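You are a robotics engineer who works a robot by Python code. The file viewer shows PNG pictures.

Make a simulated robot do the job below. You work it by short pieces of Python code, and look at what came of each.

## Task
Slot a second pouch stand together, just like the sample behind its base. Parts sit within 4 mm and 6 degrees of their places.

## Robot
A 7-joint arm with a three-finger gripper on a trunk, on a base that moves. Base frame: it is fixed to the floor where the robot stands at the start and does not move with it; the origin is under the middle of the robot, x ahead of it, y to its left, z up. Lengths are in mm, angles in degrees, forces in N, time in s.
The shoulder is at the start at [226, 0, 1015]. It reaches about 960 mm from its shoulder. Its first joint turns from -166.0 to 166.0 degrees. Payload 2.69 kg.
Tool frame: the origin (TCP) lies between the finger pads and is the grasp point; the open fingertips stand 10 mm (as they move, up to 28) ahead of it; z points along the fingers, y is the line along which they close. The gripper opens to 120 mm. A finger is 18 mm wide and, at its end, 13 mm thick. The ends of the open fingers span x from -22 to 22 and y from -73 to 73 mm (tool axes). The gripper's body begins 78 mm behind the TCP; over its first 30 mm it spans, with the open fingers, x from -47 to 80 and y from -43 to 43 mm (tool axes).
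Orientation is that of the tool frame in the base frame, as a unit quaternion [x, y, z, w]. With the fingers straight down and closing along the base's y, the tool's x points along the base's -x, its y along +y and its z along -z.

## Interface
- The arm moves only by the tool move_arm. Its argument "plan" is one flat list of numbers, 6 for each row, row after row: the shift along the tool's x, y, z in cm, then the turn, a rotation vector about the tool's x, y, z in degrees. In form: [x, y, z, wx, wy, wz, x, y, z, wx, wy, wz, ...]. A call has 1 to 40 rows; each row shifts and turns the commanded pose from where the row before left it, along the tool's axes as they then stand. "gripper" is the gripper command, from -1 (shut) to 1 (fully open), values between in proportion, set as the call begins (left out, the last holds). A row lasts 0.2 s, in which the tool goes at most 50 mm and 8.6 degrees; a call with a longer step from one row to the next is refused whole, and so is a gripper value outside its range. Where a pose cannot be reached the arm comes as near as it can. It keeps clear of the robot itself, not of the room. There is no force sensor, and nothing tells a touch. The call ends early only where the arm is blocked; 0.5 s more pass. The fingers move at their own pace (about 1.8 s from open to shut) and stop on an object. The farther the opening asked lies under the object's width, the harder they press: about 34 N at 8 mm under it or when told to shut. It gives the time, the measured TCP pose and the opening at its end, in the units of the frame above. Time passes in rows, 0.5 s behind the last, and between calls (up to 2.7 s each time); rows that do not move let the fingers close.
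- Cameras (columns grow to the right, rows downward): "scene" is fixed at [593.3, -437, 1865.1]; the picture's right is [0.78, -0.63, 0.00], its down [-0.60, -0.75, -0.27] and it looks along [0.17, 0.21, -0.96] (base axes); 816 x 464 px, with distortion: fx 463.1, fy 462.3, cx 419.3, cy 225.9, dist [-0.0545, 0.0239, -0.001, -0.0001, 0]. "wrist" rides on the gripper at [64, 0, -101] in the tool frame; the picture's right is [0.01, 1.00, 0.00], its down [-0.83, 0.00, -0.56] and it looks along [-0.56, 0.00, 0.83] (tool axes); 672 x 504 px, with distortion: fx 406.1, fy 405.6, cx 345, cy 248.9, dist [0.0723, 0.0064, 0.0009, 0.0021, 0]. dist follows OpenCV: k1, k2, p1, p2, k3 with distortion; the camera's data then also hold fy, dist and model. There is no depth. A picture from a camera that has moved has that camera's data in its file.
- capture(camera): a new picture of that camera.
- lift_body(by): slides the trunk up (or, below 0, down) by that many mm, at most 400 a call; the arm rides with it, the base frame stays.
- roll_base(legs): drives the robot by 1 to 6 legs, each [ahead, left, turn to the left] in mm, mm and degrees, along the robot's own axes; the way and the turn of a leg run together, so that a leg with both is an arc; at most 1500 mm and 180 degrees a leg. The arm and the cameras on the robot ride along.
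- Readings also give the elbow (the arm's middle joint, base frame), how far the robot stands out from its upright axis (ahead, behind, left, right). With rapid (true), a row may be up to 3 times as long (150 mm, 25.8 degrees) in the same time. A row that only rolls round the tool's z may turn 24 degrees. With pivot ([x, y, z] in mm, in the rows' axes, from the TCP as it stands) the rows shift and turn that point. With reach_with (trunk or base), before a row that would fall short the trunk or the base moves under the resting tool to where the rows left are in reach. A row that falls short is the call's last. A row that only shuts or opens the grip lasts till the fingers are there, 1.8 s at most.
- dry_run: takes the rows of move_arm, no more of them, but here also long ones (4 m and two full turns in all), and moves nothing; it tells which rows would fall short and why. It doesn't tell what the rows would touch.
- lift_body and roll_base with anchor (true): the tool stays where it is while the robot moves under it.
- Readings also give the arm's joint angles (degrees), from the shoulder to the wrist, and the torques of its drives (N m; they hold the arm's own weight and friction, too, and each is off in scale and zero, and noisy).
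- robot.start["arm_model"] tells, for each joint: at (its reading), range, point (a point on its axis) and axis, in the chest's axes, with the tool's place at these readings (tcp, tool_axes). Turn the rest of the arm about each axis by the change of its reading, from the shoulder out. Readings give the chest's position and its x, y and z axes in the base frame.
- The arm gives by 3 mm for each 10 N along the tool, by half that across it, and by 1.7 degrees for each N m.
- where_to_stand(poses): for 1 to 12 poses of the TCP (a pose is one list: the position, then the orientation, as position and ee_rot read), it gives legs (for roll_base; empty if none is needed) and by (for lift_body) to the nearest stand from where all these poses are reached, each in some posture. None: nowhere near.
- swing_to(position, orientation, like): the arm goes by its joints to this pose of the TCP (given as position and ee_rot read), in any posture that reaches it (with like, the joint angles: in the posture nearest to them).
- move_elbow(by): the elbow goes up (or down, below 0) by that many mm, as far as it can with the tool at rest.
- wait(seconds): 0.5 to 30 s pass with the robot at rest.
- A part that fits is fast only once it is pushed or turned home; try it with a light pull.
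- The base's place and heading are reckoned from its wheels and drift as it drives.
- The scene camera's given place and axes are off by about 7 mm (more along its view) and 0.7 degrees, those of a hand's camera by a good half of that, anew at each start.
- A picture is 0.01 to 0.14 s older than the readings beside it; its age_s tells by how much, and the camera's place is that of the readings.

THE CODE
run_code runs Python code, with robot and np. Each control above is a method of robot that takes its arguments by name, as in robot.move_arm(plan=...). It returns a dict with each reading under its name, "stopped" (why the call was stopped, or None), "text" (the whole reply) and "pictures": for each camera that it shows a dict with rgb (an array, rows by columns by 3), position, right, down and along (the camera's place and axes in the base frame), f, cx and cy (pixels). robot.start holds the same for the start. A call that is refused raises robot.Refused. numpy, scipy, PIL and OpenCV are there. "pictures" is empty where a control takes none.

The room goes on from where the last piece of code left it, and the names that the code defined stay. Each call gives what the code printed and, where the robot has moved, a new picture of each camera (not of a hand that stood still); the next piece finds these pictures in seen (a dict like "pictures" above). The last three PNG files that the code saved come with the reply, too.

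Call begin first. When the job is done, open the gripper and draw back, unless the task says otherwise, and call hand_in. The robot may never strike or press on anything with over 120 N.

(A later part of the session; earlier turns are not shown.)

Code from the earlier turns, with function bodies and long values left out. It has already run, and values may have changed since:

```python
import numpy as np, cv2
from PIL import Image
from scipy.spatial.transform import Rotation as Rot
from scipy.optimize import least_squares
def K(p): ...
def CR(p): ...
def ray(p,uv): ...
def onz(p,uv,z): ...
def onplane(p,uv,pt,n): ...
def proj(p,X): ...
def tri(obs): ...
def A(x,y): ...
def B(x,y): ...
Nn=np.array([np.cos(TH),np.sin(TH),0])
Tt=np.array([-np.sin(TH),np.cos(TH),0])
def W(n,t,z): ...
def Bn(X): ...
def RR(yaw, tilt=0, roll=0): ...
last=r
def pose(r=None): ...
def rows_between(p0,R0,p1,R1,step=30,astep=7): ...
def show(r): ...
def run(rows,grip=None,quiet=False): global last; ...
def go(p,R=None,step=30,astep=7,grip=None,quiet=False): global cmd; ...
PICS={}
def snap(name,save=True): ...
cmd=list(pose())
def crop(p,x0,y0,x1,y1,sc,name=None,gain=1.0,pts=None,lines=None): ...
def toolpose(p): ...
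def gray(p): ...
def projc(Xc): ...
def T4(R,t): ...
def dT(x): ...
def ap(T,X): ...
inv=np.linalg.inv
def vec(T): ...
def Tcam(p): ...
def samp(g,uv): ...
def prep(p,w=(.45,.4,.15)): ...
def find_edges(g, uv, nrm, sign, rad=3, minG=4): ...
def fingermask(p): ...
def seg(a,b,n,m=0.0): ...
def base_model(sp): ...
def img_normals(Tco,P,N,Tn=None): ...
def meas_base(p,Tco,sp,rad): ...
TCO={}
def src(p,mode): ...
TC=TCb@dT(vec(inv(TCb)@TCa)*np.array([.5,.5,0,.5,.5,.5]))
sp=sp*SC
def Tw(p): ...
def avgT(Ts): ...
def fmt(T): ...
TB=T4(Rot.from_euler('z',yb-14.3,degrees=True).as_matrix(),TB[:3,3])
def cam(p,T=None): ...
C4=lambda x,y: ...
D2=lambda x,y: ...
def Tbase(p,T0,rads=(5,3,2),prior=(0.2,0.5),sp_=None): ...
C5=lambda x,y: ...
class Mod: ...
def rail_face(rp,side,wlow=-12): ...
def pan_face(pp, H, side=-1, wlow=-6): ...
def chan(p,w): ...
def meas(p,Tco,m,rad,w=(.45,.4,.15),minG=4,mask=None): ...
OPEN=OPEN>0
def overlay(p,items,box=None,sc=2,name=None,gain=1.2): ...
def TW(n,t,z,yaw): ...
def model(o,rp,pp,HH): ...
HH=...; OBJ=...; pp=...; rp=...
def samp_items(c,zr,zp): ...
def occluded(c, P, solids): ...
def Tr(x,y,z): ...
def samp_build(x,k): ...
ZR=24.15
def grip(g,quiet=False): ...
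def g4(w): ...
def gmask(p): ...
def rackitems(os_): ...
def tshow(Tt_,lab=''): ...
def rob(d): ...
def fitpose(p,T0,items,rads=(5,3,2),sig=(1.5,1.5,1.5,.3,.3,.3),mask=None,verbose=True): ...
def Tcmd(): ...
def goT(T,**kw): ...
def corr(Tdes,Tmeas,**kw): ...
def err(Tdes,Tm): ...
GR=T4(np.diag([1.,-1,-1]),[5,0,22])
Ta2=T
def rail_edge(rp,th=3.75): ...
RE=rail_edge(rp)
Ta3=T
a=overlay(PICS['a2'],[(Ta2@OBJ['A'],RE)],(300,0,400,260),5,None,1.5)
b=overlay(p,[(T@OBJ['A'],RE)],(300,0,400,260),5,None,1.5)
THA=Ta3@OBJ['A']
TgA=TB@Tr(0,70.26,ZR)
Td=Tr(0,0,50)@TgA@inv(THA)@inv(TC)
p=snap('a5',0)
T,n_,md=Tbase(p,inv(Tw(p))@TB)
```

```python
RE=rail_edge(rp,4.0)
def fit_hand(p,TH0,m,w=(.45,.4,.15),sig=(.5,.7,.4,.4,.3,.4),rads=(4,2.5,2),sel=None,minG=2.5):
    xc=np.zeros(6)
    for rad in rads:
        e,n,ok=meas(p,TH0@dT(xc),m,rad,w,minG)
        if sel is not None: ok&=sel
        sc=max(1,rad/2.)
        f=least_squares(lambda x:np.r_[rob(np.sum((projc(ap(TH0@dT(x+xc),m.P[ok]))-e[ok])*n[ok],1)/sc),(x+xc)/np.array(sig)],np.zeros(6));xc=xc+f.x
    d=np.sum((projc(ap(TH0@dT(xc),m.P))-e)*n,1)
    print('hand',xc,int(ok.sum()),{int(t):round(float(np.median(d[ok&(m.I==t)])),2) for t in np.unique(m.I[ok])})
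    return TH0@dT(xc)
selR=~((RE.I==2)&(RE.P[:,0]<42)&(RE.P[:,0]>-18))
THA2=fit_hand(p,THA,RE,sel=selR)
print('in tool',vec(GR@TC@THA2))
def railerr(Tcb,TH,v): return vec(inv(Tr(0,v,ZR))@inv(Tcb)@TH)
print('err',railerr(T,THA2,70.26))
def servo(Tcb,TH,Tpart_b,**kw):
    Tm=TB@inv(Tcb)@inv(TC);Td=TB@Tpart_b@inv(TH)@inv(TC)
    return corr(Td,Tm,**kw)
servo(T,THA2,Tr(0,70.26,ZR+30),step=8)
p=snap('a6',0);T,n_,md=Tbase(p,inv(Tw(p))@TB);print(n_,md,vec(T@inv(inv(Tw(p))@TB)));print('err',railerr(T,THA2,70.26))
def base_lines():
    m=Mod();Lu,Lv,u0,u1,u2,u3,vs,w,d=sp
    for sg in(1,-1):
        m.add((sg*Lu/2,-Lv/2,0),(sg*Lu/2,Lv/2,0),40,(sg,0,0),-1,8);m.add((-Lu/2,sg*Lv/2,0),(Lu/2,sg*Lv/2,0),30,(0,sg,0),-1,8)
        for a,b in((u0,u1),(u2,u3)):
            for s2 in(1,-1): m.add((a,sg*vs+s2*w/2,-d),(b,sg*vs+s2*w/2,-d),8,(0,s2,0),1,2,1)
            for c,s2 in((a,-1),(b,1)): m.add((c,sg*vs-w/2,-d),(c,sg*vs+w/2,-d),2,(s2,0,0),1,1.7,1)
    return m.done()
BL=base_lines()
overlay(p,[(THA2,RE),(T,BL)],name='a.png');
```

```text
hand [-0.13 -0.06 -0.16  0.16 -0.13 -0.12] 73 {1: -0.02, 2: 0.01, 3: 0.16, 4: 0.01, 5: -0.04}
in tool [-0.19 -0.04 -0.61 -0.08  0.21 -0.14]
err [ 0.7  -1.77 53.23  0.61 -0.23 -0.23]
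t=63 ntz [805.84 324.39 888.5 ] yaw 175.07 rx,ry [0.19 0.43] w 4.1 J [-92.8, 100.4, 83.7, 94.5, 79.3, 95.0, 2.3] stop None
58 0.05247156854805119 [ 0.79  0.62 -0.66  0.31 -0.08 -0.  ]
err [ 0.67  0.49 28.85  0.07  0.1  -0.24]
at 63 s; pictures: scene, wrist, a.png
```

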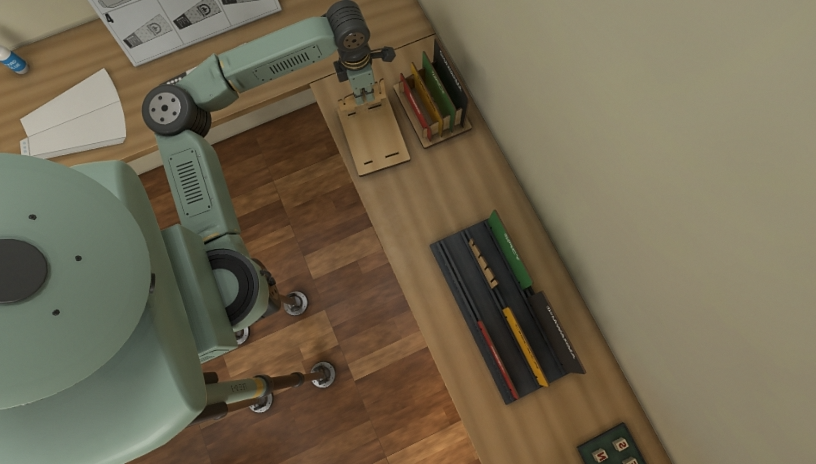

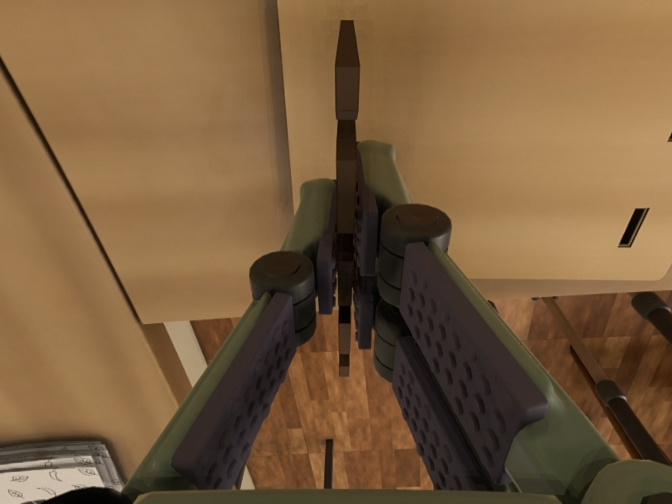

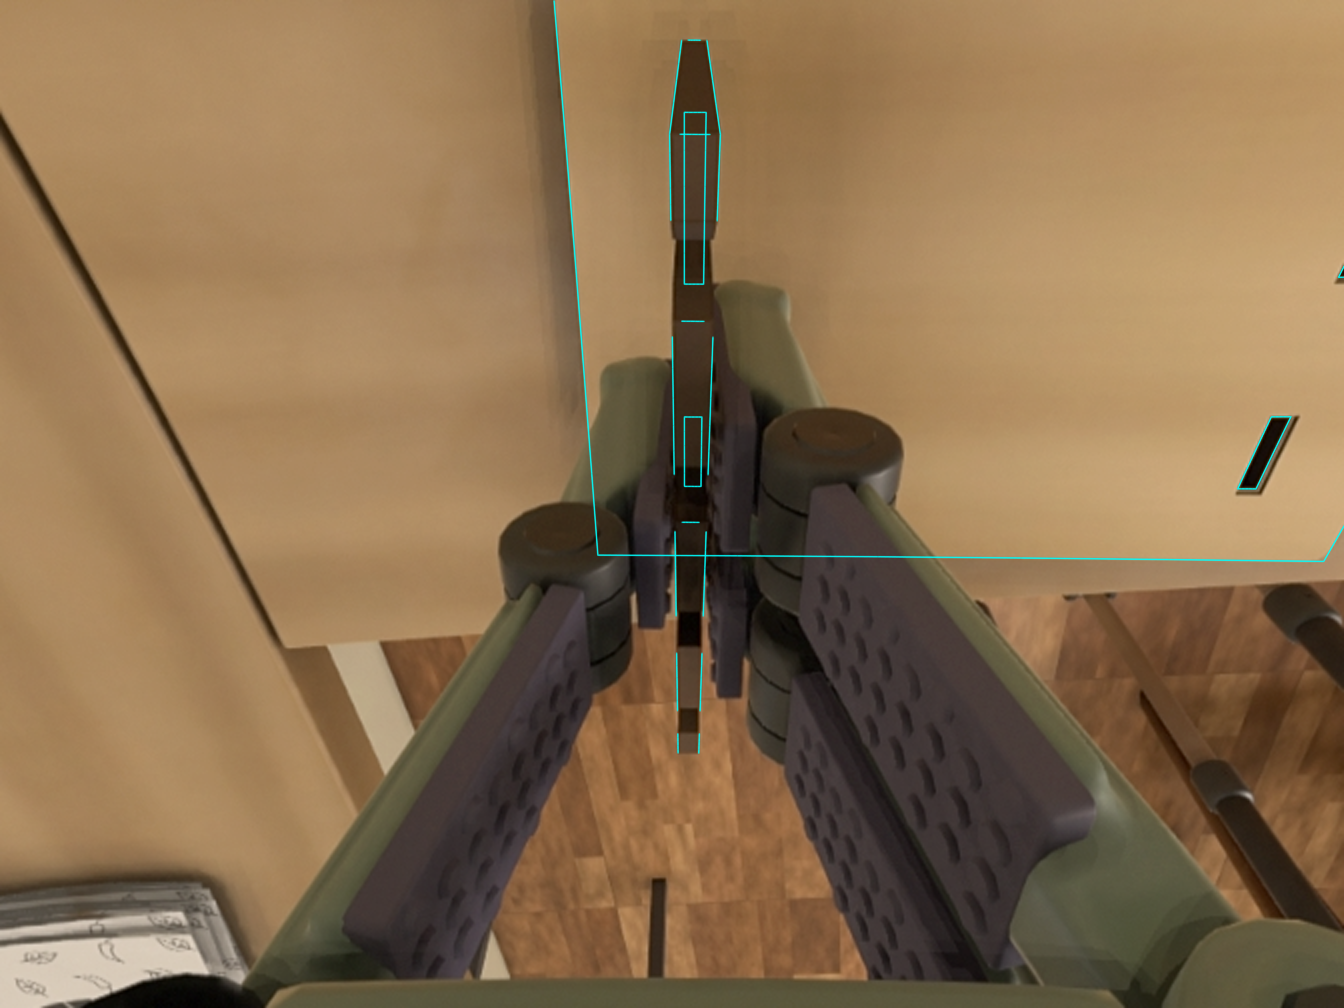

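```python
HM=np.zeros((504,672),np.uint8)
cv2.fillPoly(HM,[np.array([(330,0),(364,0),(364,135),(400,135),(418,198),(456,210),(456,255),(530,350),(600,440),(672,470),(672,504),(60,504),(120,480),(245,300),(245,255),(280,240),(296,175),(330,172)])],1)
HM=HM>0
def track(p,extra=[],mask=HM,verbose=True,rads=(4,2.5,2),T0=None):
    T0=inv(Tw(p))@TB if T0 is None else T0
    c=inv(T0)[:3,3];v=c-BL.P
    sel=~((BL.I==1)&(np.sum(v*BL.N,1)>0.75*v[:,2]))
    return fitpose(p,T0,[(np.eye(4),BL,(.45,.4,.15),3,sel)]+extra,rads=rads,sig=(1.,1.,1.,.12,.12,.12),mask=mask,verbose=verbose)
def look(name,TH,Tgoal,pt,extra=[]):
    p=snap(name,0);T=track(p,extra)
    E=inv(Tgoal)@inv(T)@TH;e=vec(E);e[:3]=ap(E,np.array([pt]))[0]-pt
    print(name,'err at tip',e,'tq',last['joint torques']);return p,T,e
def nudge(Tgoal,d,rot=(0,0,0),about=None,step=5,quiet=True):
    # shift by d (goal axes), rotate by rot (deg) about point 'about' (world)
    Rg=(TB@Tgoal)[:3,:3];Rw=Rot.from_rotvec(Rg@np.radians(rot)).as_matrix()
    c=cmd[0] if about is None else about
    return go(c+Rw@(cmd[0]-c)+Rg@np.array(d,float),Rw@cmd[1],step=step,quiet=quiet)
GA=Tr(0,70.26,ZR);tip=np.array([0,0,-ZR-11.6])
p,T,e=look('a7',THA2,GA,tip)
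nudge(GA,[-e[0],-e[1],17-e[2]],(0,0,-e[5]))
p,T,e=look('a8',THA2,GA,tip)
overlay(p,[(THA2,RE),(T,BL)],name='a.png');
```

```text
fit [ 0.41 -0.36 -0.46  0.05  0.03 -0.02] [50] med 0.06
a7 err at tip [ 0.64  0.47 29.23  0.15 -0.16 -0.31] tq [-0.69, 16.43, -12.29, -0.35, 0.04, -0.03, 0.05]
fit [0.38 0.12 0.14 0.02 0.03 0.03] [50] med 0.08
a8 err at tip [-0.88  0.46 17.52 -0.29  0.04  0.25] tq [0.53, 15.91, -11.87, -0.39, 0.1, -0.13, 0.03]
at 64 s; pictures: scene, wrist, a.png
```

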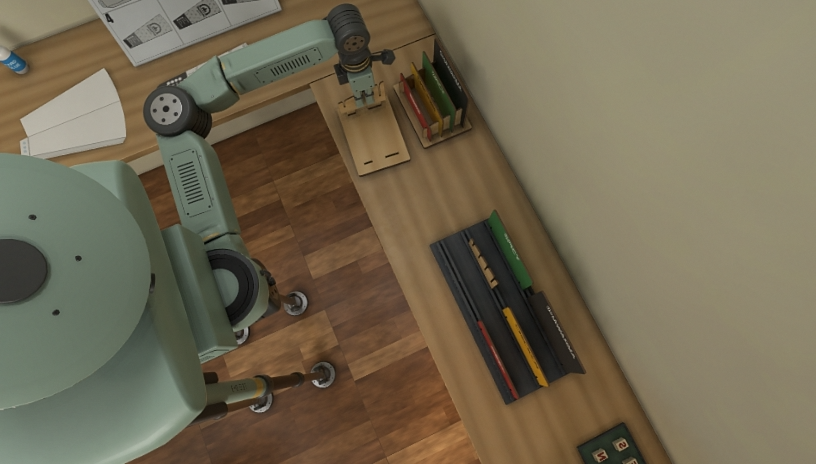

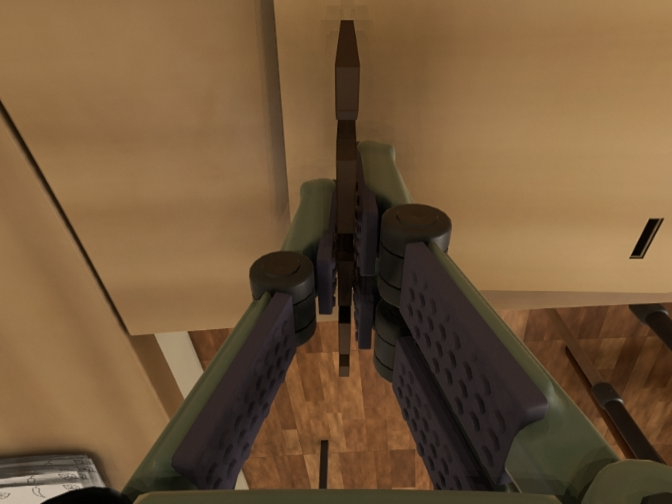

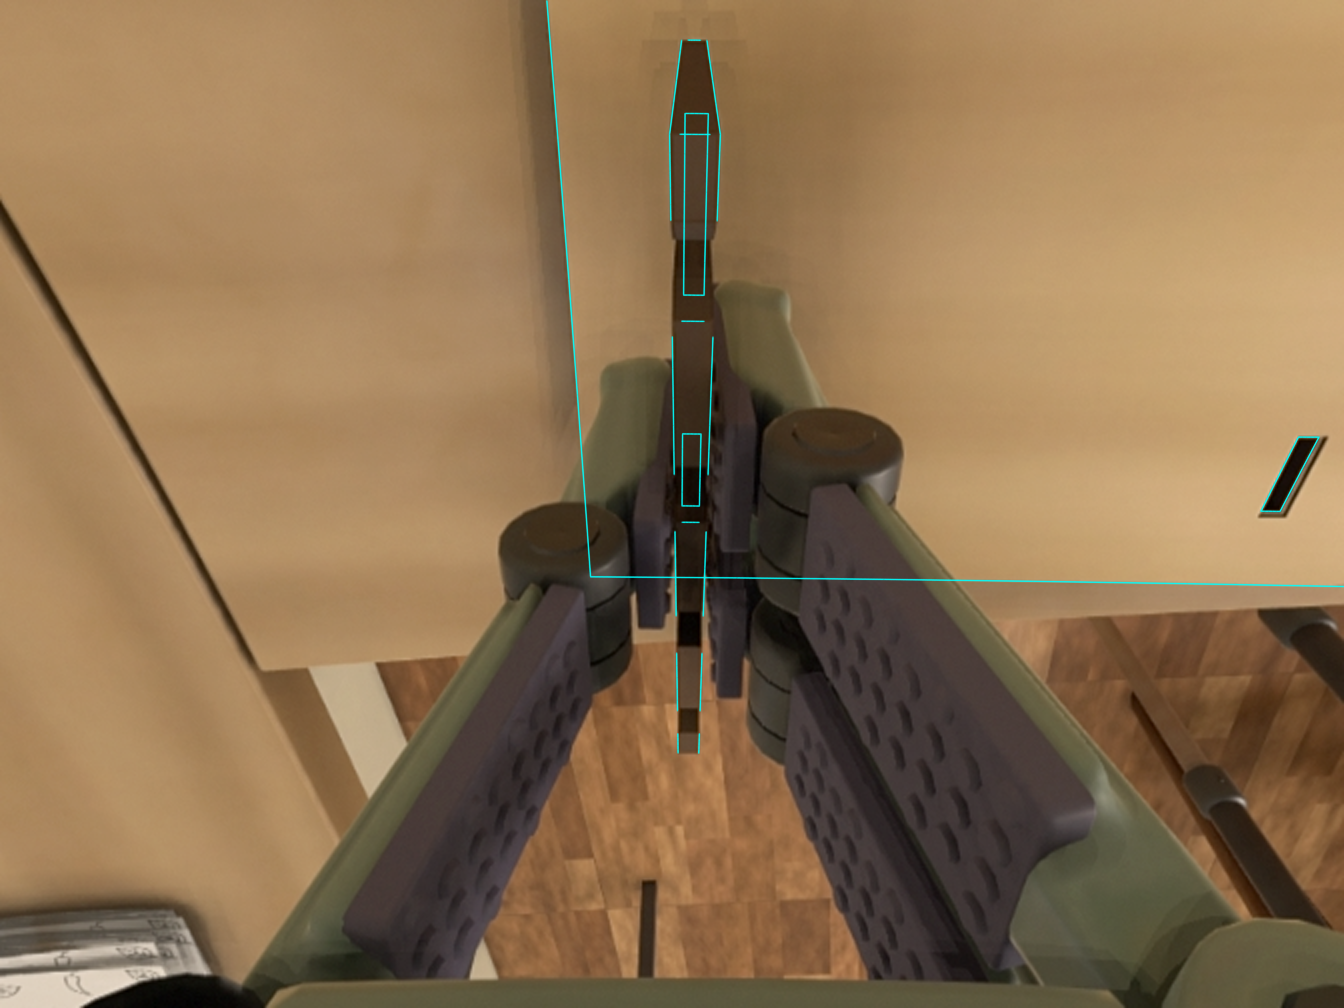

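```python
nudge(GA,[-e[0]*.5,-e[1]*.6,15.5-e[2]],(0,0,0))
p,T,e=look('a9',THA2,GA,tip)
nudge(GA,[-e[0]*.5,-e[1]*.6,13.8-e[2]],(0,0,0))
p,T,e=look('a10',THA2,GA,tip)
```

```text
fit [0.62 0.09 0.18 0.03 0.02 0.04] [50] med 0.06
a9 err at tip [ 0.23  0.02 15.99 -0.25  0.02  0.23] tq [-0.13, 16.24, -11.93, -1.01, 0.08, -0.06, 0.07]
fit [ 0.43 -0.6  -1.73  0.07  0.05 -0.02] [51] med 0.07
a10 err at tip [-2.16 -0.27 11.71 -0.24  0.01  0.23] tq [0.55, 16.28, -11.98, -0.82, 0.05, -0.1, 0.1]
at 65 s; pictures: scene, wrist
```

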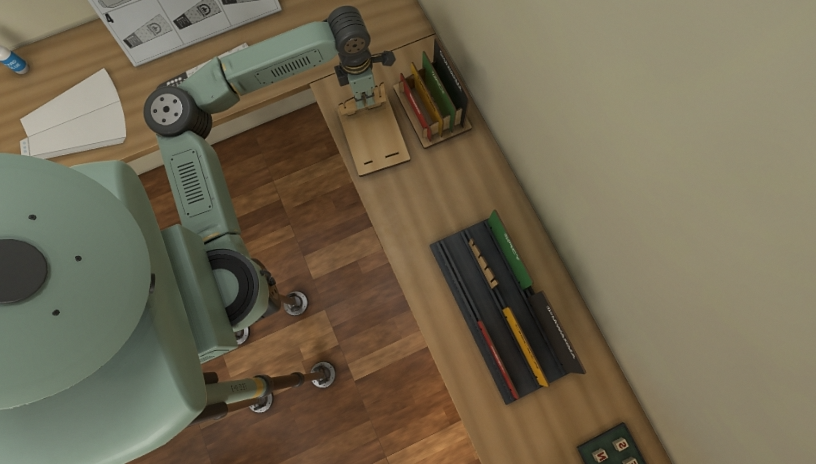

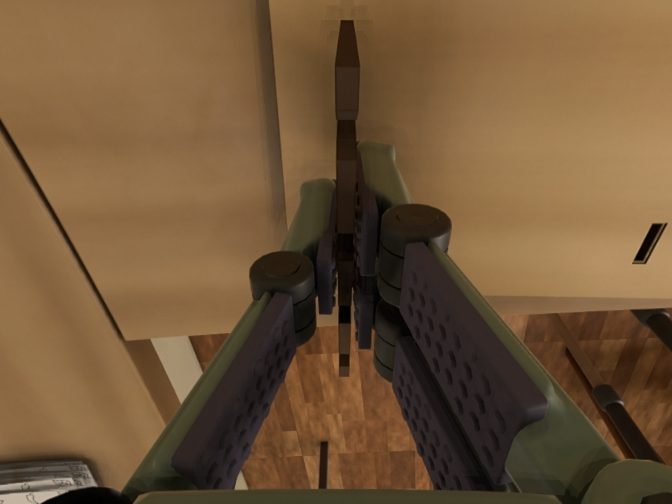

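```python
for k in('a7','a8','a9','a10'):
    q=PICS[k];f_=lambda X:ap(inv(TB@GA),X[None])[0]
    print(k,'cmd',f_(q['cmd'][0]),'tcp',f_(q['tcp']),'cam',f_(src(q,'cam')[:3,3]),q['J'],q['age_s'])
print(last['text'])
p,T,e=look('a11',THA2,GA,tip)
last=robot.wait(seconds=1);print(last['text'])
p,T,e=look('a12',THA2,GA,tip)
overlay(p,[(THA2,RE),(T,BL)],name='a.png');
```

```text
a7 cmd [ 4.29  1.88 49.22] tcp [ 5.01 -0.5  51.61] cam [ 7.48  0.07 53.46] [-92.8, 100.4, 83.7, 94.5, 79.3, 95.0, 2.3] 0.088
a8 cmd [ 3.66  1.41 36.98] tcp [ 4.21  0.28 41.01] cam [ 4.17  0.42 40.14] [-92.9, 99.6, 84.6, 94.7, 79.8, 94.4, 1.9] 0.088
a9 cmd [ 4.1   1.13 34.97] tcp [ 5.42 -0.46 39.21] cam [ 5.17 -0.25 38.79] [-92.7, 99.5, 84.7, 94.7, 79.9, 94.2, 1.8] 0.088
a10 cmd [ 3.98  1.12 32.77] tcp [ 4.41 -1.23 35.81] cam [ 4.68  0.21 36.02] [-92.9, 99.3, 84.9, 95.0, 80.1, 94.0, 1.7] 0.105
clock: 65.0
position: [860.2, 114.8, 872.7]
ee_rot: [0.987, -0.163, 0.002, 0.002]
width: 4.1
joint angles: [-92.9, 99.3, 84.9, 95.0, 80.1, 94.0, 1.7]
joint torques: [0.55, 16.28, -11.98, -0.82, 0.05, -0.1, 0.1]
elbow: [508.5, 184.3, 1074.7]
joints allow a turn about the tool's z of: [170.0, -170.0]
trunk travel left (down, up): [-592.0, 21.0]
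robot x, y, heading: [182.8, -98.8, -14.0]
stands out: [691.0, 306.0, 439.0, 306.0]
chest position: [306.1, -129.3, 1014.7]
chest axes: [[0.9695, -0.2449, 0.0], [0.2449, 0.9695, 0.0], [0.0, 0.0, 1.0]]
fit [ 0.42 -0.61 -1.73  0.07  0.06 -0.01] [51] med 0.07
a11 err at tip [-2.17 -0.27 11.72 -0.23  0.01  0.23] tq [0.55, 16.28, -11.98, -0.82, 0.05, -0.1, 0.1]
clock: 66.0
position: [860.3, 114.8, 872.6]
ee_rot: [0.987, -0.163, 0.002, 0.002]
width: 4.1
joint angles: [-92.9, 99.3, 84.9, 95.0, 80.1, 94.0, 1.7]
joint torques: [-0.14, 16.45, -12.39, -0.63, 0.0, -0.03, 0.09]
elbow: [508.5, 184.3, 1074.7]
trunk travel left (down, up): [-592.0, 21.0]
robot x, y, heading: [182.8, -98.8, -14.0]
stands out: [691.0, 306.0, 439.0, 306.0]
chest position: [306.1, -129.2, 1014.7]
chest axes: [[0.9695, -0.2449, 0.0], [0.2449, 0.9695, 0.0], [0.0, 0.0, 1.0]]
fit [ 0.51 -0.2   0.26  0.04  0.02 -0.01] [51] med 0.07
a12 err at tip [-0.57 -0.24 13.02 -0.27 -0.02  0.25] tq [-0.14, 16.45, -12.39, -0.63, 0.0, -0.03, 0.09]
at 66 s; pictures: scene, wrist, a.png
```

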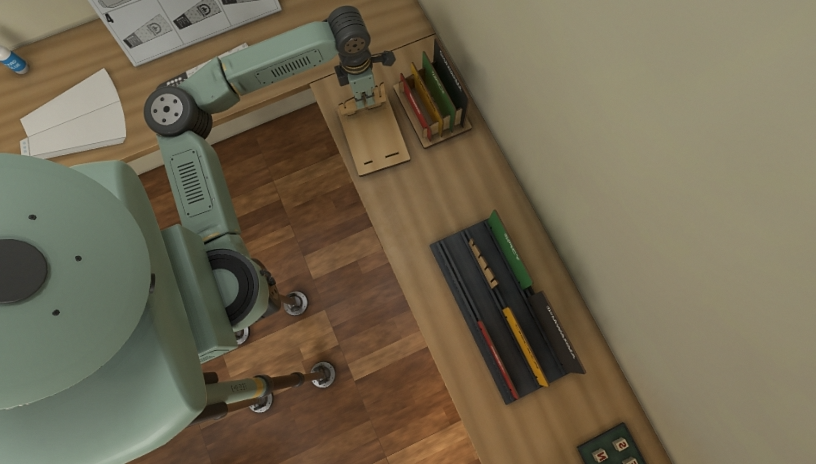

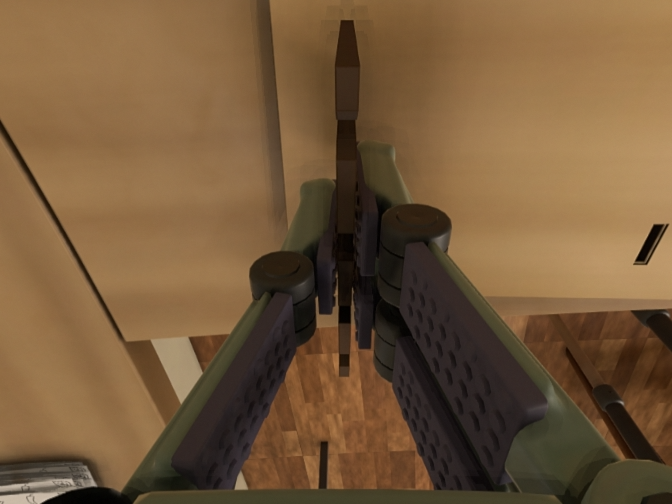

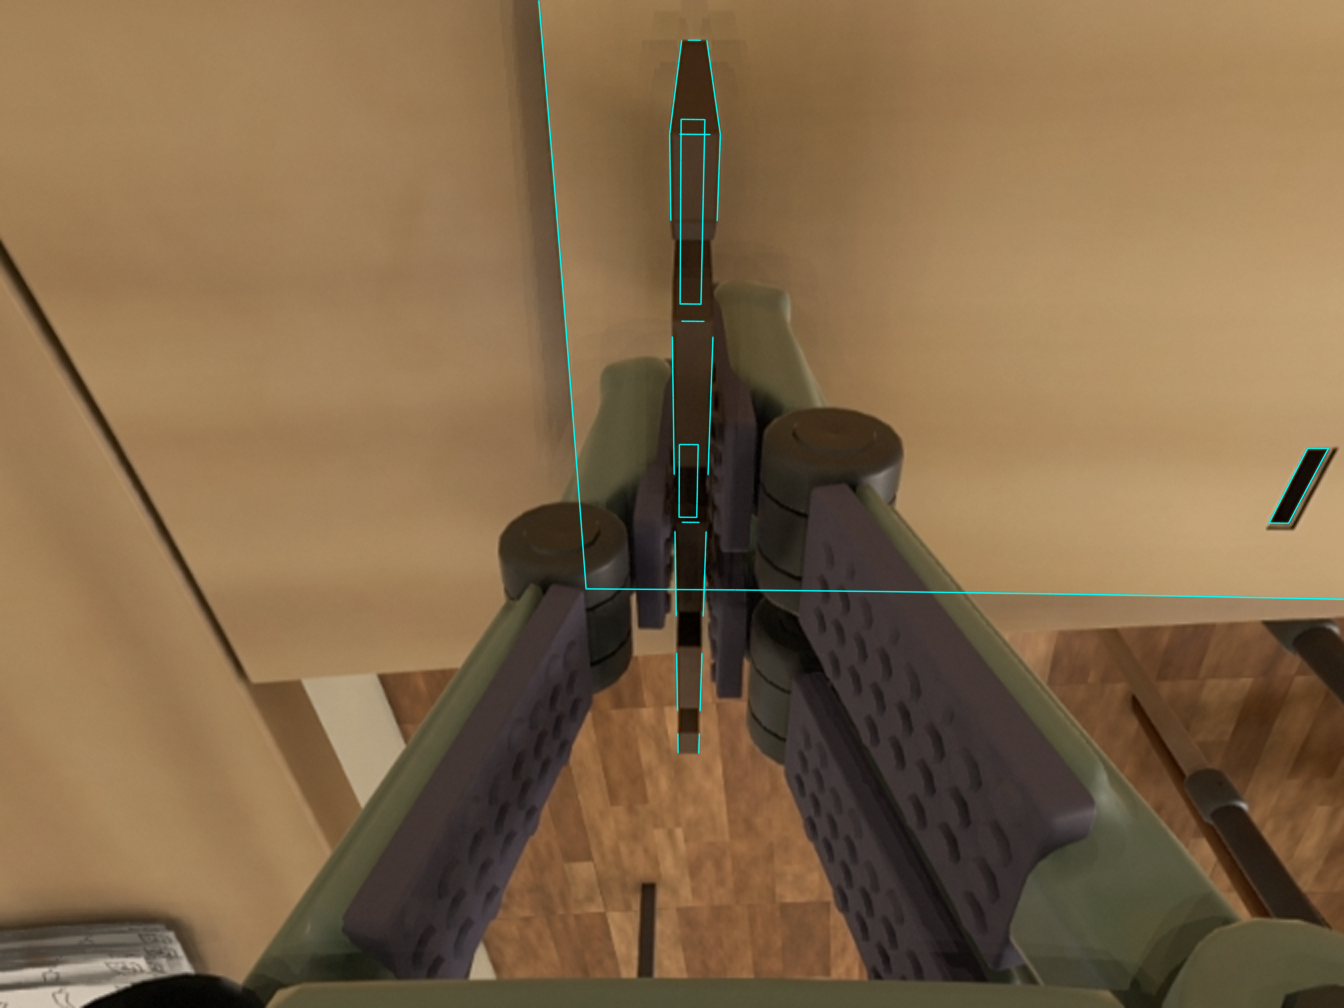

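```python
TBi=inv(TB)
q=cam(PICS['a12'],TB@inv(T))
print([Bn(onz(q,D2(*u),801)) for u in[(5,245),(250,682),(440,670),(1250,620)]])
def table_model(x):
    m=Mod();z=x[4]
    a=ap(TBi,[W(x[0],60,z),W(x[1],455,z)]);m.add(a[0],a[1],70,TBi[:3,:3]@(-Nn),-1,1,7)
    a=ap(TBi,[W(715,x[2],z),W(900,x[3],z)]);m.add(a[0],a[1],50,TBi[:3,:3]@(Tt),-1,1,8)
    return m.done()
KS=['v4','v7','v8','v10','v12','v9','v15','v1']
xt=np.array([709.,704,468,470,801])
pts=[Bn(onz(cam(PICS['v12'],TB@inv(TCO['v12'])),D2(*u),801)) for u in[(1050,5),(881,826),(300,836)]];print(pts)
xt[0]=pts[1][0]+(pts[0][0]-pts[1][0])*(pts[1][1]-60)/(pts[1][1]-pts[0][1]);xt[1]=pts[1][0];xt[2]=pts[1][1]-1;xt[3]=pts[2][1]-1
for rad in(5,3,2):
    m=table_model(xt);M={k:meas(PICS[k],TCO[k],m,rad,(.45,.4,.15),4,OPEN) for k in KS}
    def res(x):
        m=table_model(xt+x)
        return np.concatenate([np.sum((projc(ap(TCO[k],m.P[M[k][2]]))-M[k][0][M[k][2]])*M[k][1][M[k][2]],1) for k in KS])
    f=least_squares(res,np.zeros(5),loss='cauchy',f_scale=.4);xt=xt+f.x;print(xt,np.median(np.abs(f.fun)),len(f.fun))
TM=table_model(xt);EX=[(np.eye(4),TM,(.45,.4,.15),4)]
for k in('a7','a8','a9','a10','a12'):
    T=track(PICS[k],EX);E=inv(GA)@inv(T)@THA2;e=vec(E);e[:3]=ap(E,np.array([tip]))[0]-tip;print(k,e)
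overlay(p,[(THA2,RE),(T,BL),(T,TM)],name='a.png');
```

```text
[array([827.65, 463.58, 801.  ]), array([700.27, 462.55, 801.  ]), array([699.96, 406.82, 801.  ]), array([703.75, 178.09, 801.  ])]
[array([700.76, 154.99, 801.  ]), array([698.38, 461.08, 801.  ]), array([952.44, 467.96, 801.  ])]
[703.72 698.67 463.42 465.66 799.86] 0.10254372279766877 524
[703.72 698.67 463.41 465.68 799.85] 0.09617041988434609 516
[703.72 698.67 463.41 465.68 799.86] 0.0963993608956924 517
fit [ 0.52 -0.48 -0.67  0.05 -0.02  0.03] [50, 56] med 0.06
a7 [ 0.41  0.46 29.13  0.14 -0.16 -0.24]
fit [0.38 0.03 0.1  0.02 0.03 0.05] [50, 51] med 0.07
a8 [-0.97  0.45 17.53 -0.28  0.03  0.27]
fit [ 0.8   0.02 -0.02  0.04 -0.04  0.06] [50, 51] med 0.06
a9 [ 0.06  0.03 15.87 -0.29  0.02  0.28]
fit [-0.38 -1.   -1.12  0.    0.29  0.03] [51, 47] med 0.14
a10 [-1.97 -0.33 12.36 -0.01 -0.06  0.14]
fit [ 0.62 -0.13  0.16  0.07 -0.01  0.  ] [51, 49] med 0.06
a12 [-0.66 -0.24 12.94 -0.29  0.01  0.28]
at 66 s; pictures: a.png
```

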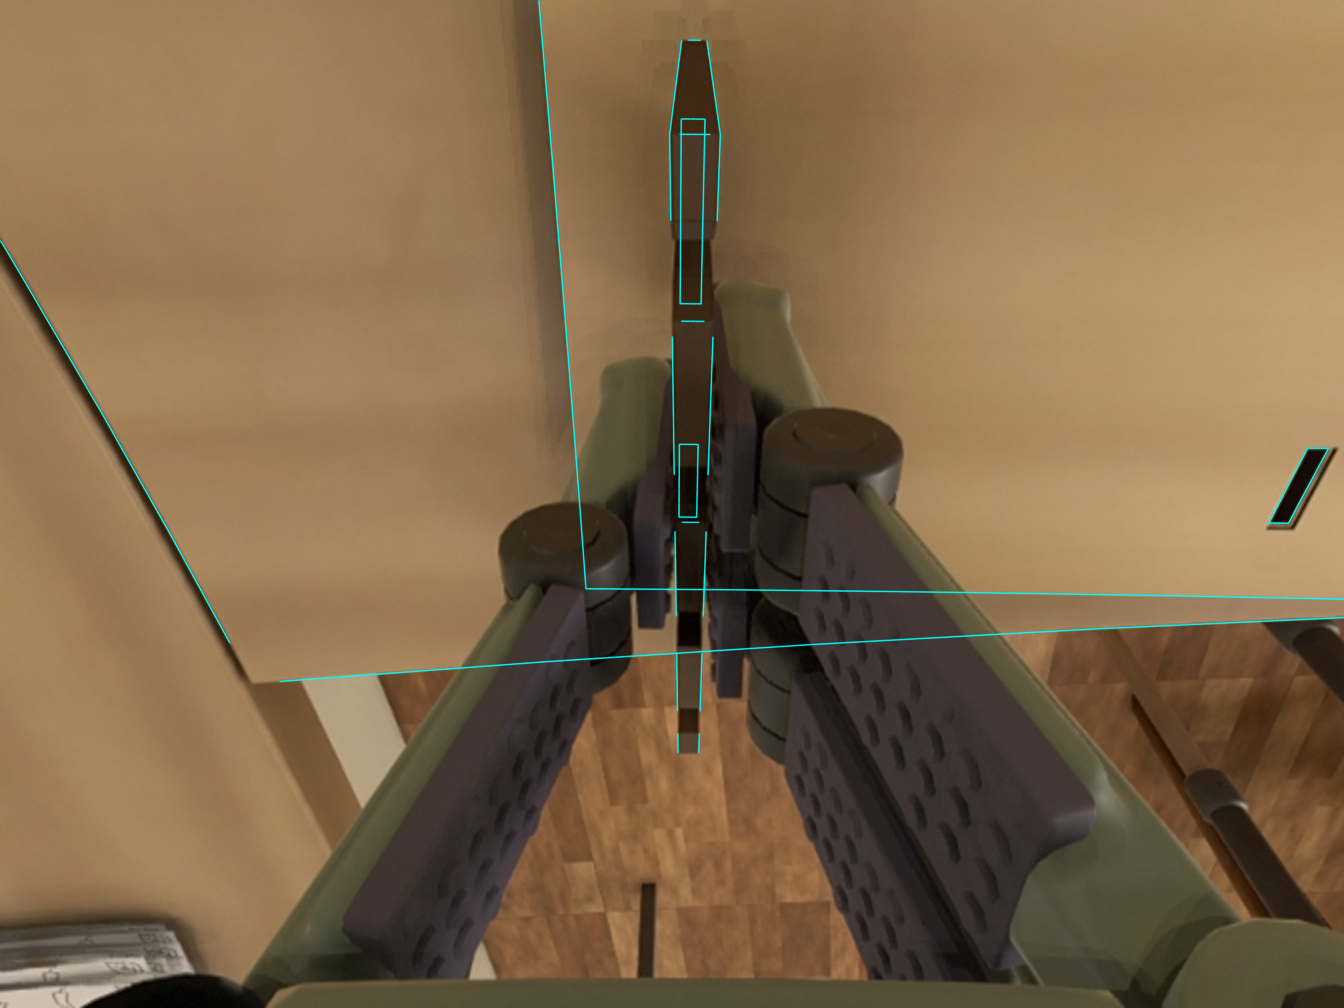

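```python
def track(p,extra=[],mask=None,verbose=True,rads=(4,2.5,2),T0=None,useslots=True):
    mask=HM if mask is None else mask
    T0=inv(Tw(p))@TB if T0 is None else T0
    c=inv(T0)[:3,3];v=c-BL.P
    sel=~((BL.I==1)&((np.abs(np.sum(v*BL.N,1))>0.6*v[:,2])|(not useslots)))
    return fitpose(p,T0,[(np.eye(4),BL,(.45,.4,.15),3,sel)]+EX+extra,rads=rads,sig=(1.,1.,1.,.12,.12,.12),mask=mask,verbose=verbose)
def look(name,TH,Tgoal,pt,extra=[],**kw):
    p=snap(name,0);T=track(p,extra,**kw)
    E=inv(Tgoal)@inv(T)@TH;e=vec(E);e[:3]=ap(E,np.array([pt]))[0]-pt
    cz=ap(inv(TB@Tgoal),cmd[0][None])[0]-ap(inv(Tgoal),(inv(T)@inv(TC))[:3,3][None])[0]
    print(name,'err at tip',e,'cmd-meas',cz,'tq',last['joint torques']);return p,T,e
p,T,e=look('a13',THA2,GA,tip)
nudge(GA,[0.3,0.1,-2.5],step=1)
p,T,e=look('a14',THA2,GA,tip)
nudge(GA,[0,0,-2.5],step=1)
p,T,e=look('a15',THA2,GA,tip)
fit_hand(p,THA2,RE,sel=selR);
```

```text
fit [ 0.68 -0.12  0.36  0.07 -0.05 -0.  ] [41, 48] med 0.06
a13 err at tip [-0.52 -0.27 13.09 -0.32  0.01  0.29] cmd-meas [-0.61  1.01 -2.95] tq [-0.14, 16.45, -12.39, -0.63, 0.0, -0.03, 0.09]
fit [ 0.32 -0.36  0.12  0.09 -0.07  0.04] [41, 47] med 0.06
a14 err at tip [ 0.55 -0.52 11.45 -0.38 -0.02  0.32] cmd-meas [-1.36  1.3  -3.81] tq [0.06, 15.85, -12.14, -0.51, 0.05, -0.04, 0.02]
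fit [ 0.74 -0.12 -0.24  0.06 -0.08 -0.02] [41, 47] med 0.08
a15 err at tip [ 0.72 -0.61 10.23 -0.34 -0.04  0.31] cmd-meas [-1.5   1.42 -5.1 ] tq [-0.49, 15.02, -11.3, -0.38, 0.09, -0.14, 0.05]
hand [ 0.01  0.01  0.06 -0.    0.02  0.  ] 73 {1: -0.0, 2: -0.03, 3: -0.02, 4: 0.02, 5: 0.04}
at 68 s; pictures: scene, wrist
```

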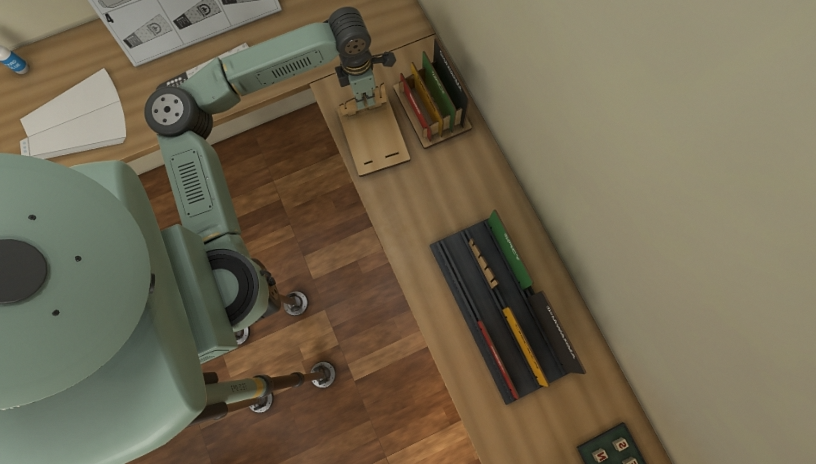

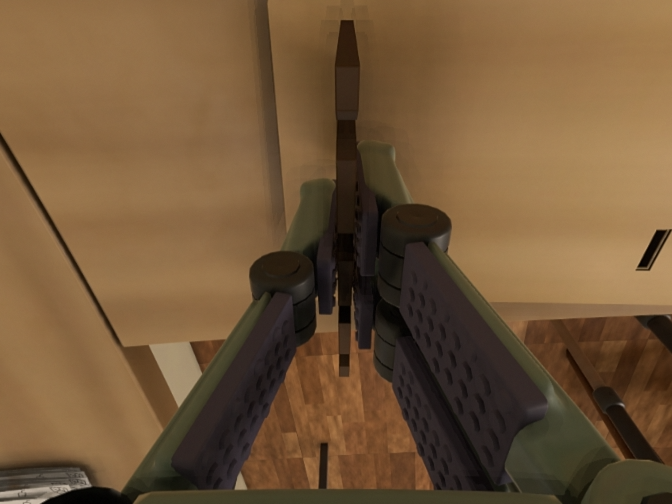

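```python
nudge(GA,[-0.4,0.55,0.3],(0,0,-0.1),step=1)
p,T,e=look('a16',THA2,GA,tip)
nudge(GA,[0,0,-1.5],step=1)
p,T,e=look('a17',THA2,GA,tip)
fit_hand(p,THA2,RE,sel=selR);
```

```text
fit [-0.3  -0.32  0.14 -0.03 -0.06  0.07] [40, 46] med 0.08
a16 err at tip [ 0.95 -0.26 10.24 -0.41 -0.03  0.26] cmd-meas [-2.15  1.56 -4.8 ] tq [-0.4, 16.04, -10.75, -0.61, 0.12, 0.02, 0.1]
fit [-0.16  0.48  0.05  0.02 -0.08  0.02] [40, 46] med 0.06
a17 err at tip [ 0.75 -0.04 10.05 -0.37  0.05  0.32] cmd-meas [-2.02  1.37 -6.11] tq [-2.03, 14.72, -9.69, -0.42, 0.18, 0.3, 0.15]
hand [ 0.    0.01  0.04 -0.04  0.02  0.  ] 73 {1: 0.0, 2: -0.01, 3: 0.03, 4: 0.01, 5: -0.02}
at 69 s; pictures: scene, wrist
```

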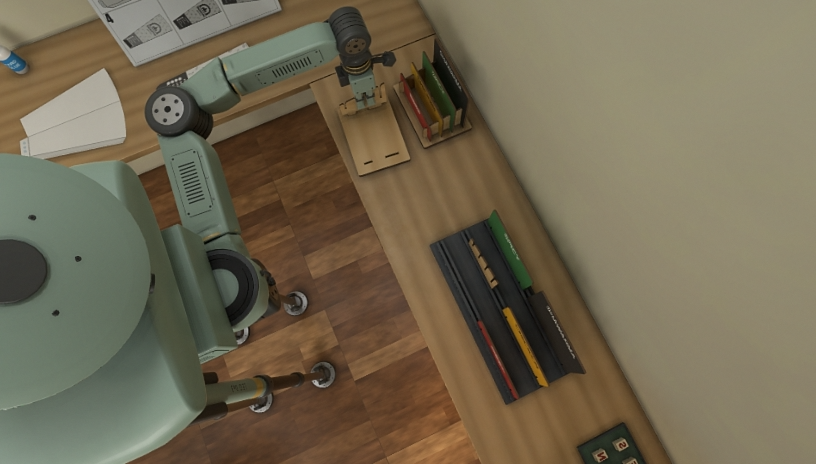

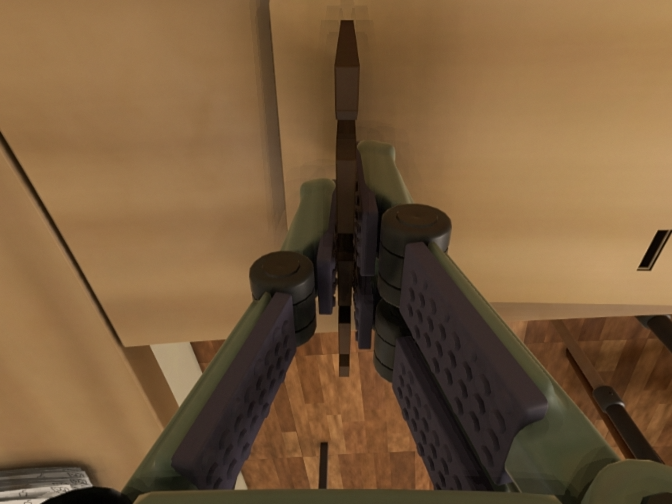

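```python
nudge(GA,[-0.5,0,1.5],(0,0,-0.2),step=1)
p,T,e=look('a18',THA2,GA,tip)
for i in range(3):
    if e[2]<9.3 or abs(e[0])<0.15: break
    nudge(GA,[-np.sign(e[0])*0.35,-e[1]*.4,0],step=1)
    p,T,e=look('a19',THA2,GA,tip)
```

```text
fit [-0.09  0.51  0.29 -0.04 -0.03  0.02] [40, 46] med 0.07
a18 err at tip [-0.07  0.14  8.95 -0.34  0.02  0.28] cmd-meas [-1.67  1.23 -3.51] tq [-0.42, 16.25, -12.39, -0.85, 0.05, 0.07, 0.03]
at 69 s; pictures: scene, wrist
```

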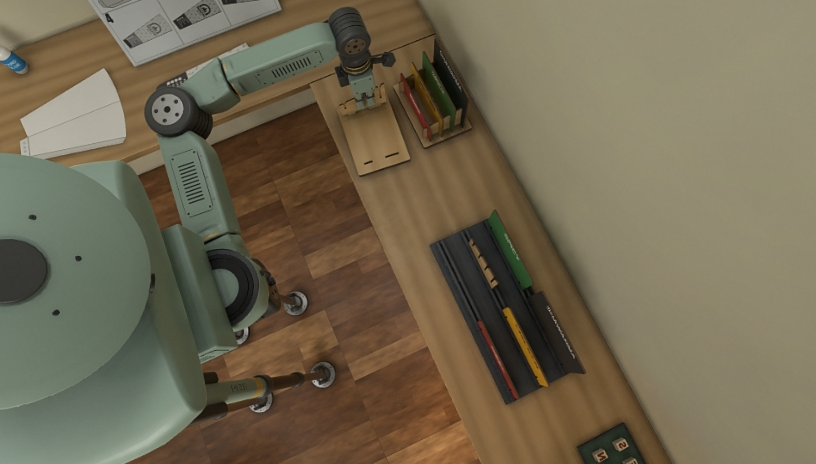

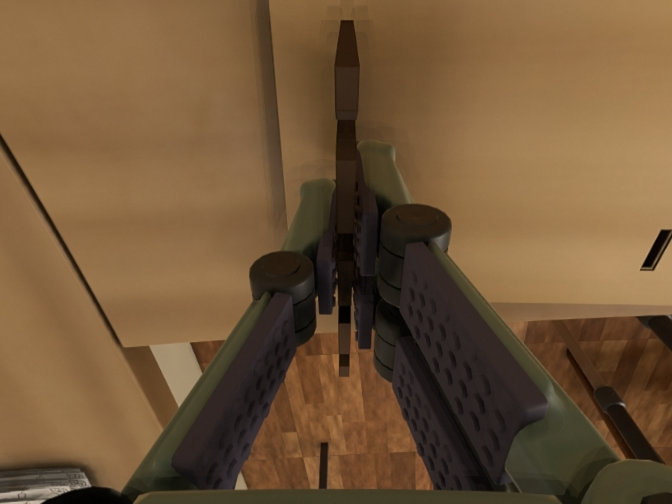

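```python
for i in range(4):
    nudge(GA,[0,0,-2.7],step=1)
    p,T,e=look('a2%d'%i,THA2,GA,tip)
fit_hand(p,THA2,RE,sel=selR);
overlay(p,[(THA2,RE),(T,BL),(T,TM)],name='a.png');
```

```text
fit [ 0.09  0.01  1.25 -0.04 -0.01 -0.02] [38, 45] med 0.06
a20 err at tip [ 0.21  0.13  7.48 -0.34  0.02  0.27] cmd-meas [-1.95  1.24 -4.74] tq [-0.68, 16.14, -12.14, -0.19, 0.02, -0.07, 0.05]
fit [ 0.24  0.03  0.29  0.01  0.02 -0.1 ] [37, 44] med 0.06
a21 err at tip [ 0.25  0.07  4.4  -0.35  0.01  0.29] cmd-meas [-1.99  1.28 -4.36] tq [-0.3, 15.78, -12.48, -0.28, 0.08, -0.13, 0.02]
fit [0.37 0.25 0.2  0.04 0.02 0.03] [36, 43] med 0.07
a22 err at tip [ 0.15  0.05  1.44 -0.33 -0.01  0.26] cmd-meas [-1.87  1.33 -4.1 ] tq [-0.75, 16.02, -11.85, -0.01, 0.09, -0.12, 0.04]
fit [ 0.04  0.55 -0.35  0.02 -0.02 -0.03] [35, 43] med 0.06
a23 err at tip [ 0.03  0.06 -0.13 -0.29 -0.05  0.27] cmd-meas [-1.7   1.35 -5.24] tq [-0.9, 15.21, -11.17, -0.07, 0.09, -0.12, 0.06]
hand [ 0.01  0.01  0.01 -0.04  0.   -0.  ] 73 {1: -0.04, 2: 0.0, 3: 0.16, 4: 0.03, 5: -0.03}
at 72 s; pictures: scene, wrist, a.png
```

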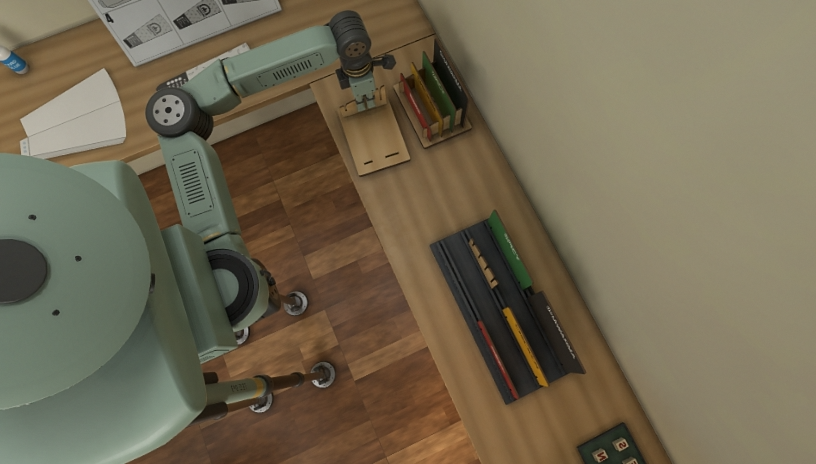

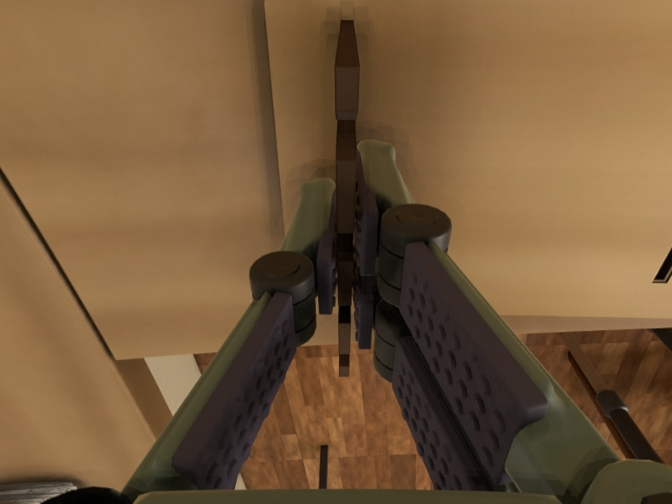

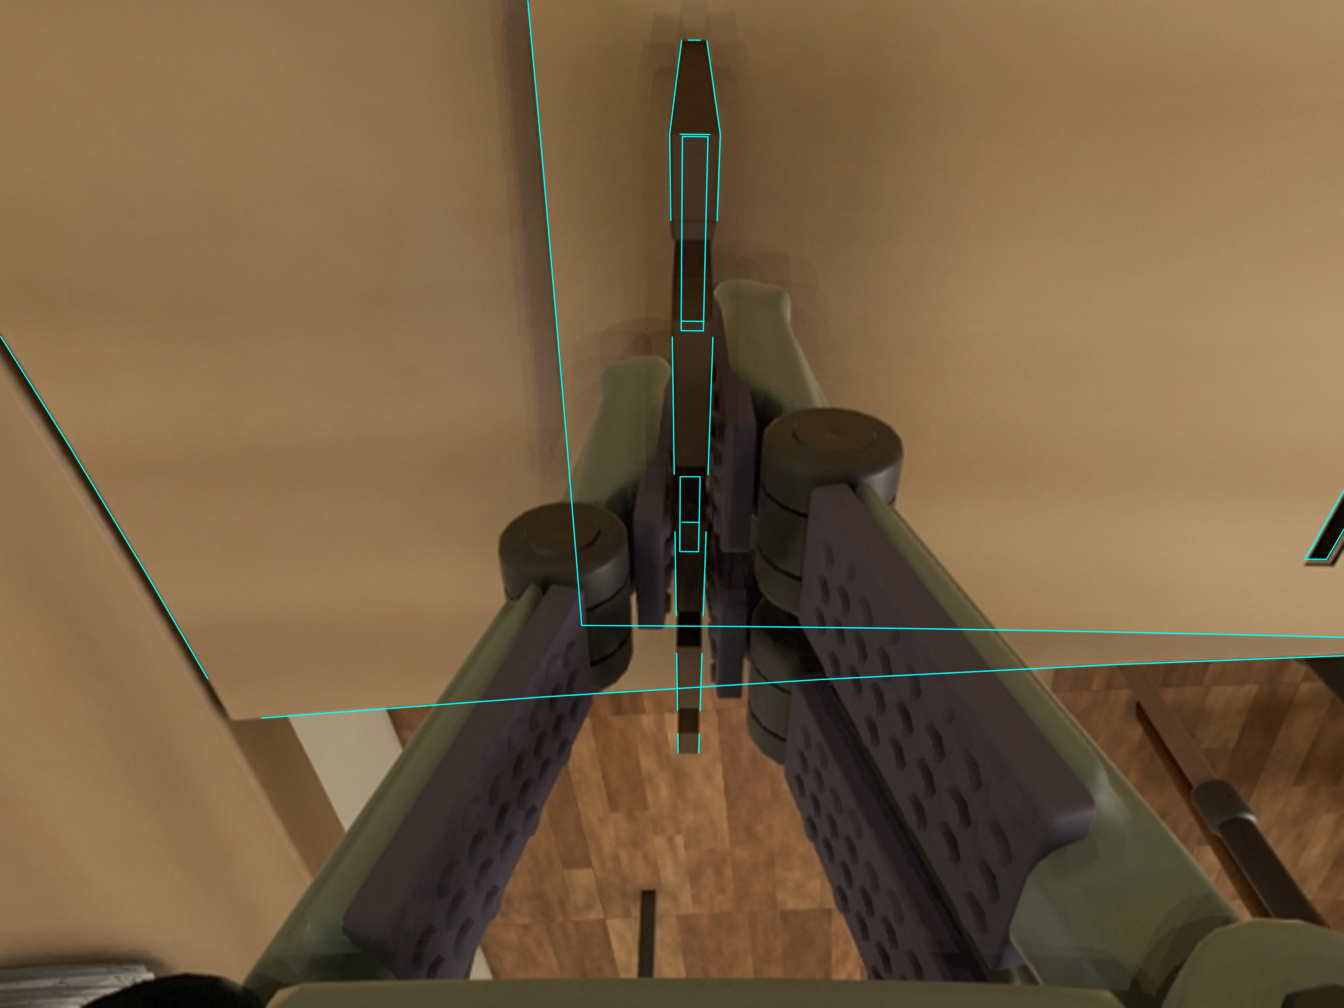

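```python
nudge(GA,[0,0,-2.5],step=1);p,T,e=look('a24',THA2,GA,tip,verbose=False)
nudge(GA,[0,0,-2.5],step=1);p,T,e=look('a25',THA2,GA,tip,verbose=False)
fit_hand(p,THA2,RE,sel=selR);
nudge(GA,[0,0,6.5],step=1.5);p,T,e=look('a26',THA2,GA,tip,verbose=False)
nudge(GA,[0,0,2.0],step=1);p,T,e=look('a27',THA2,GA,tip,verbose=False)
fit_hand(p,THA2,RE,sel=selR);
```

```text
a24 err at tip [ 0.05  0.08 -0.27 -0.2  -0.1   0.28] cmd-meas [-1.66  1.43 -7.6 ] tq [-0.04, 13.27, -8.15, 0.01, 0.11, -0.17, 0.04]
a25 err at tip [ 0.11  0.08 -0.22 -0.16 -0.12  0.28] cmd-meas [ -1.72   1.48 -10.15] tq [0.14, 11.43, -6.26, -0.2, 0.09, -0.19, 0.06]
hand [ 0.01  0.01  0.03 -0.01  0.01 -0.  ] 73 {1: -0.04, 2: -0.02, 3: 0.07, 4: 0.04, 5: -0.02}
a26 err at tip [ 0.13  0.05 -0.19 -0.26 -0.1   0.3 ] cmd-meas [-1.76  1.4  -3.68] tq [-0.36, 16.59, -12.27, -0.42, -0.16, 0.19, 0.06]
a27 err at tip [ 0.08 -0.01  1.66 -0.31 -0.    0.24] cmd-meas [-1.8   1.41 -3.52] tq [-0.32, 16.69, -12.68, -0.81, -0.01, 0.07, 0.07]
hand [ 0.02 -0.    0.08  0.01  0.02  0.01] 73 {1: -0.06, 2: -0.0, 3: -0.04, 4: 0.04, 5: 0.02}
at 76 s; pictures: scene, wrist
```

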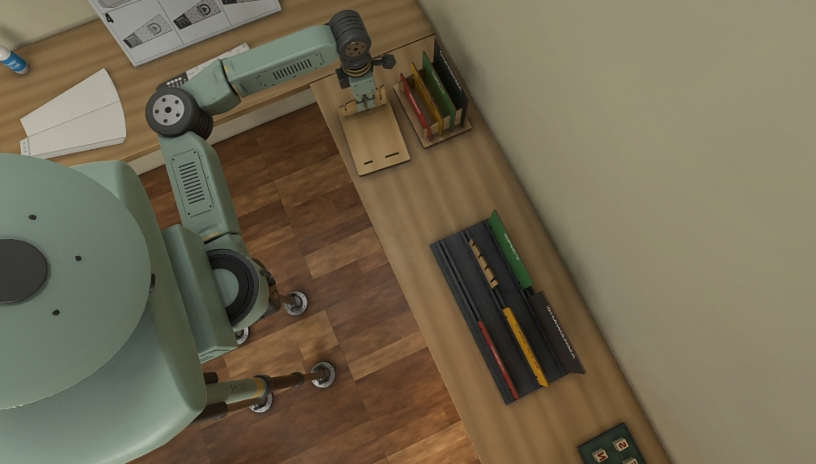

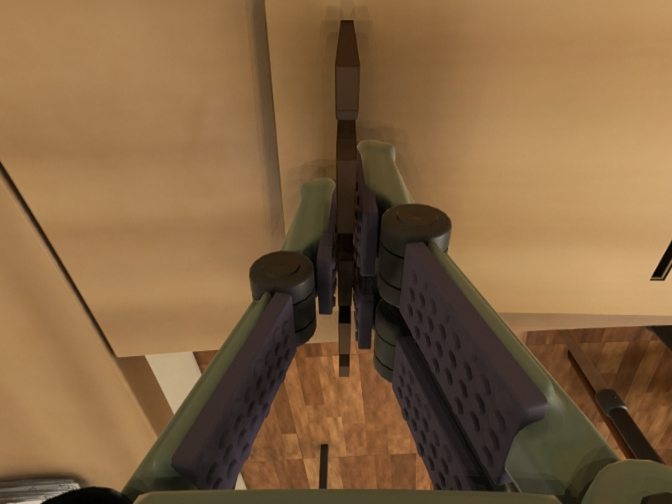

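```python
nudge(GA,[0,0,-5],step=1);p,T,e=look('a28',THA2,GA,tip)
nudge(GA,[0,0,2.3],step=1);p,T,e=look('a29',THA2,GA,tip)
grip(g4(28))
go(cmd[0]+[0,0,70],step=15)
p=snap('a30',0)
go(W(800,255,960),RR(172))
p=snap('a31',0);T=track(p,mask=gmask(p))
overlay(p,[(T@GA,rail_face([*rp[:5],4.0],-1,-ZR)),(T,BL),(T,TM)],name='a.png');
```

```text
fit [ 0.7   0.82  0.   -0.01  0.01  0.04] [35, 43] med 0.06
a28 err at tip [-0.11  0.07 -0.27 -0.23 -0.12  0.27] cmd-meas [-1.49  1.42 -6.6 ] tq [0.06, 13.85, -8.84, -0.44, 0.12, -0.11, 0.05]
fit [ 0.75  0.75 -0.03 -0.02  0.01  0.04] [35, 43] med 0.05
a29 err at tip [-0.1   0.06 -0.26 -0.26 -0.12  0.27] cmd-meas [-1.5   1.4  -4.31] tq [-0.24, 16.59, -12.33, -0.77, -0.17, 0.18, 0.08]
t=79 ntz [805.07 324.2  860.1 ] yaw 175.54 rx,ry [-0.19  0.26] w 28.1 J [-93.0, 98.4, 86.0, 95.4, 81.0, 92.9, 1.6] stop None
t=80 ntz [804.8  324.85 930.3 ] yaw 175.54 rx,ry [-0.19  0.26] w 28.1 J [-92.2, 102.9, 80.3, 91.9, 76.3, 98.7, 2.7] stop None
t=81 ntz [800.33 252.5  964.6 ] yaw 171.82 rx,ry [0.63 0.23] w 28.1 J [-92.3, 106.4, 75.7, 101.3, 71.5, 100.1, -4.4] stop None
fit [-0.39 -0.16  0.22 -0.08  0.01  0.02] [117, 64] med 0.10
at 81 s; pictures: scene, wrist, a.png
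```

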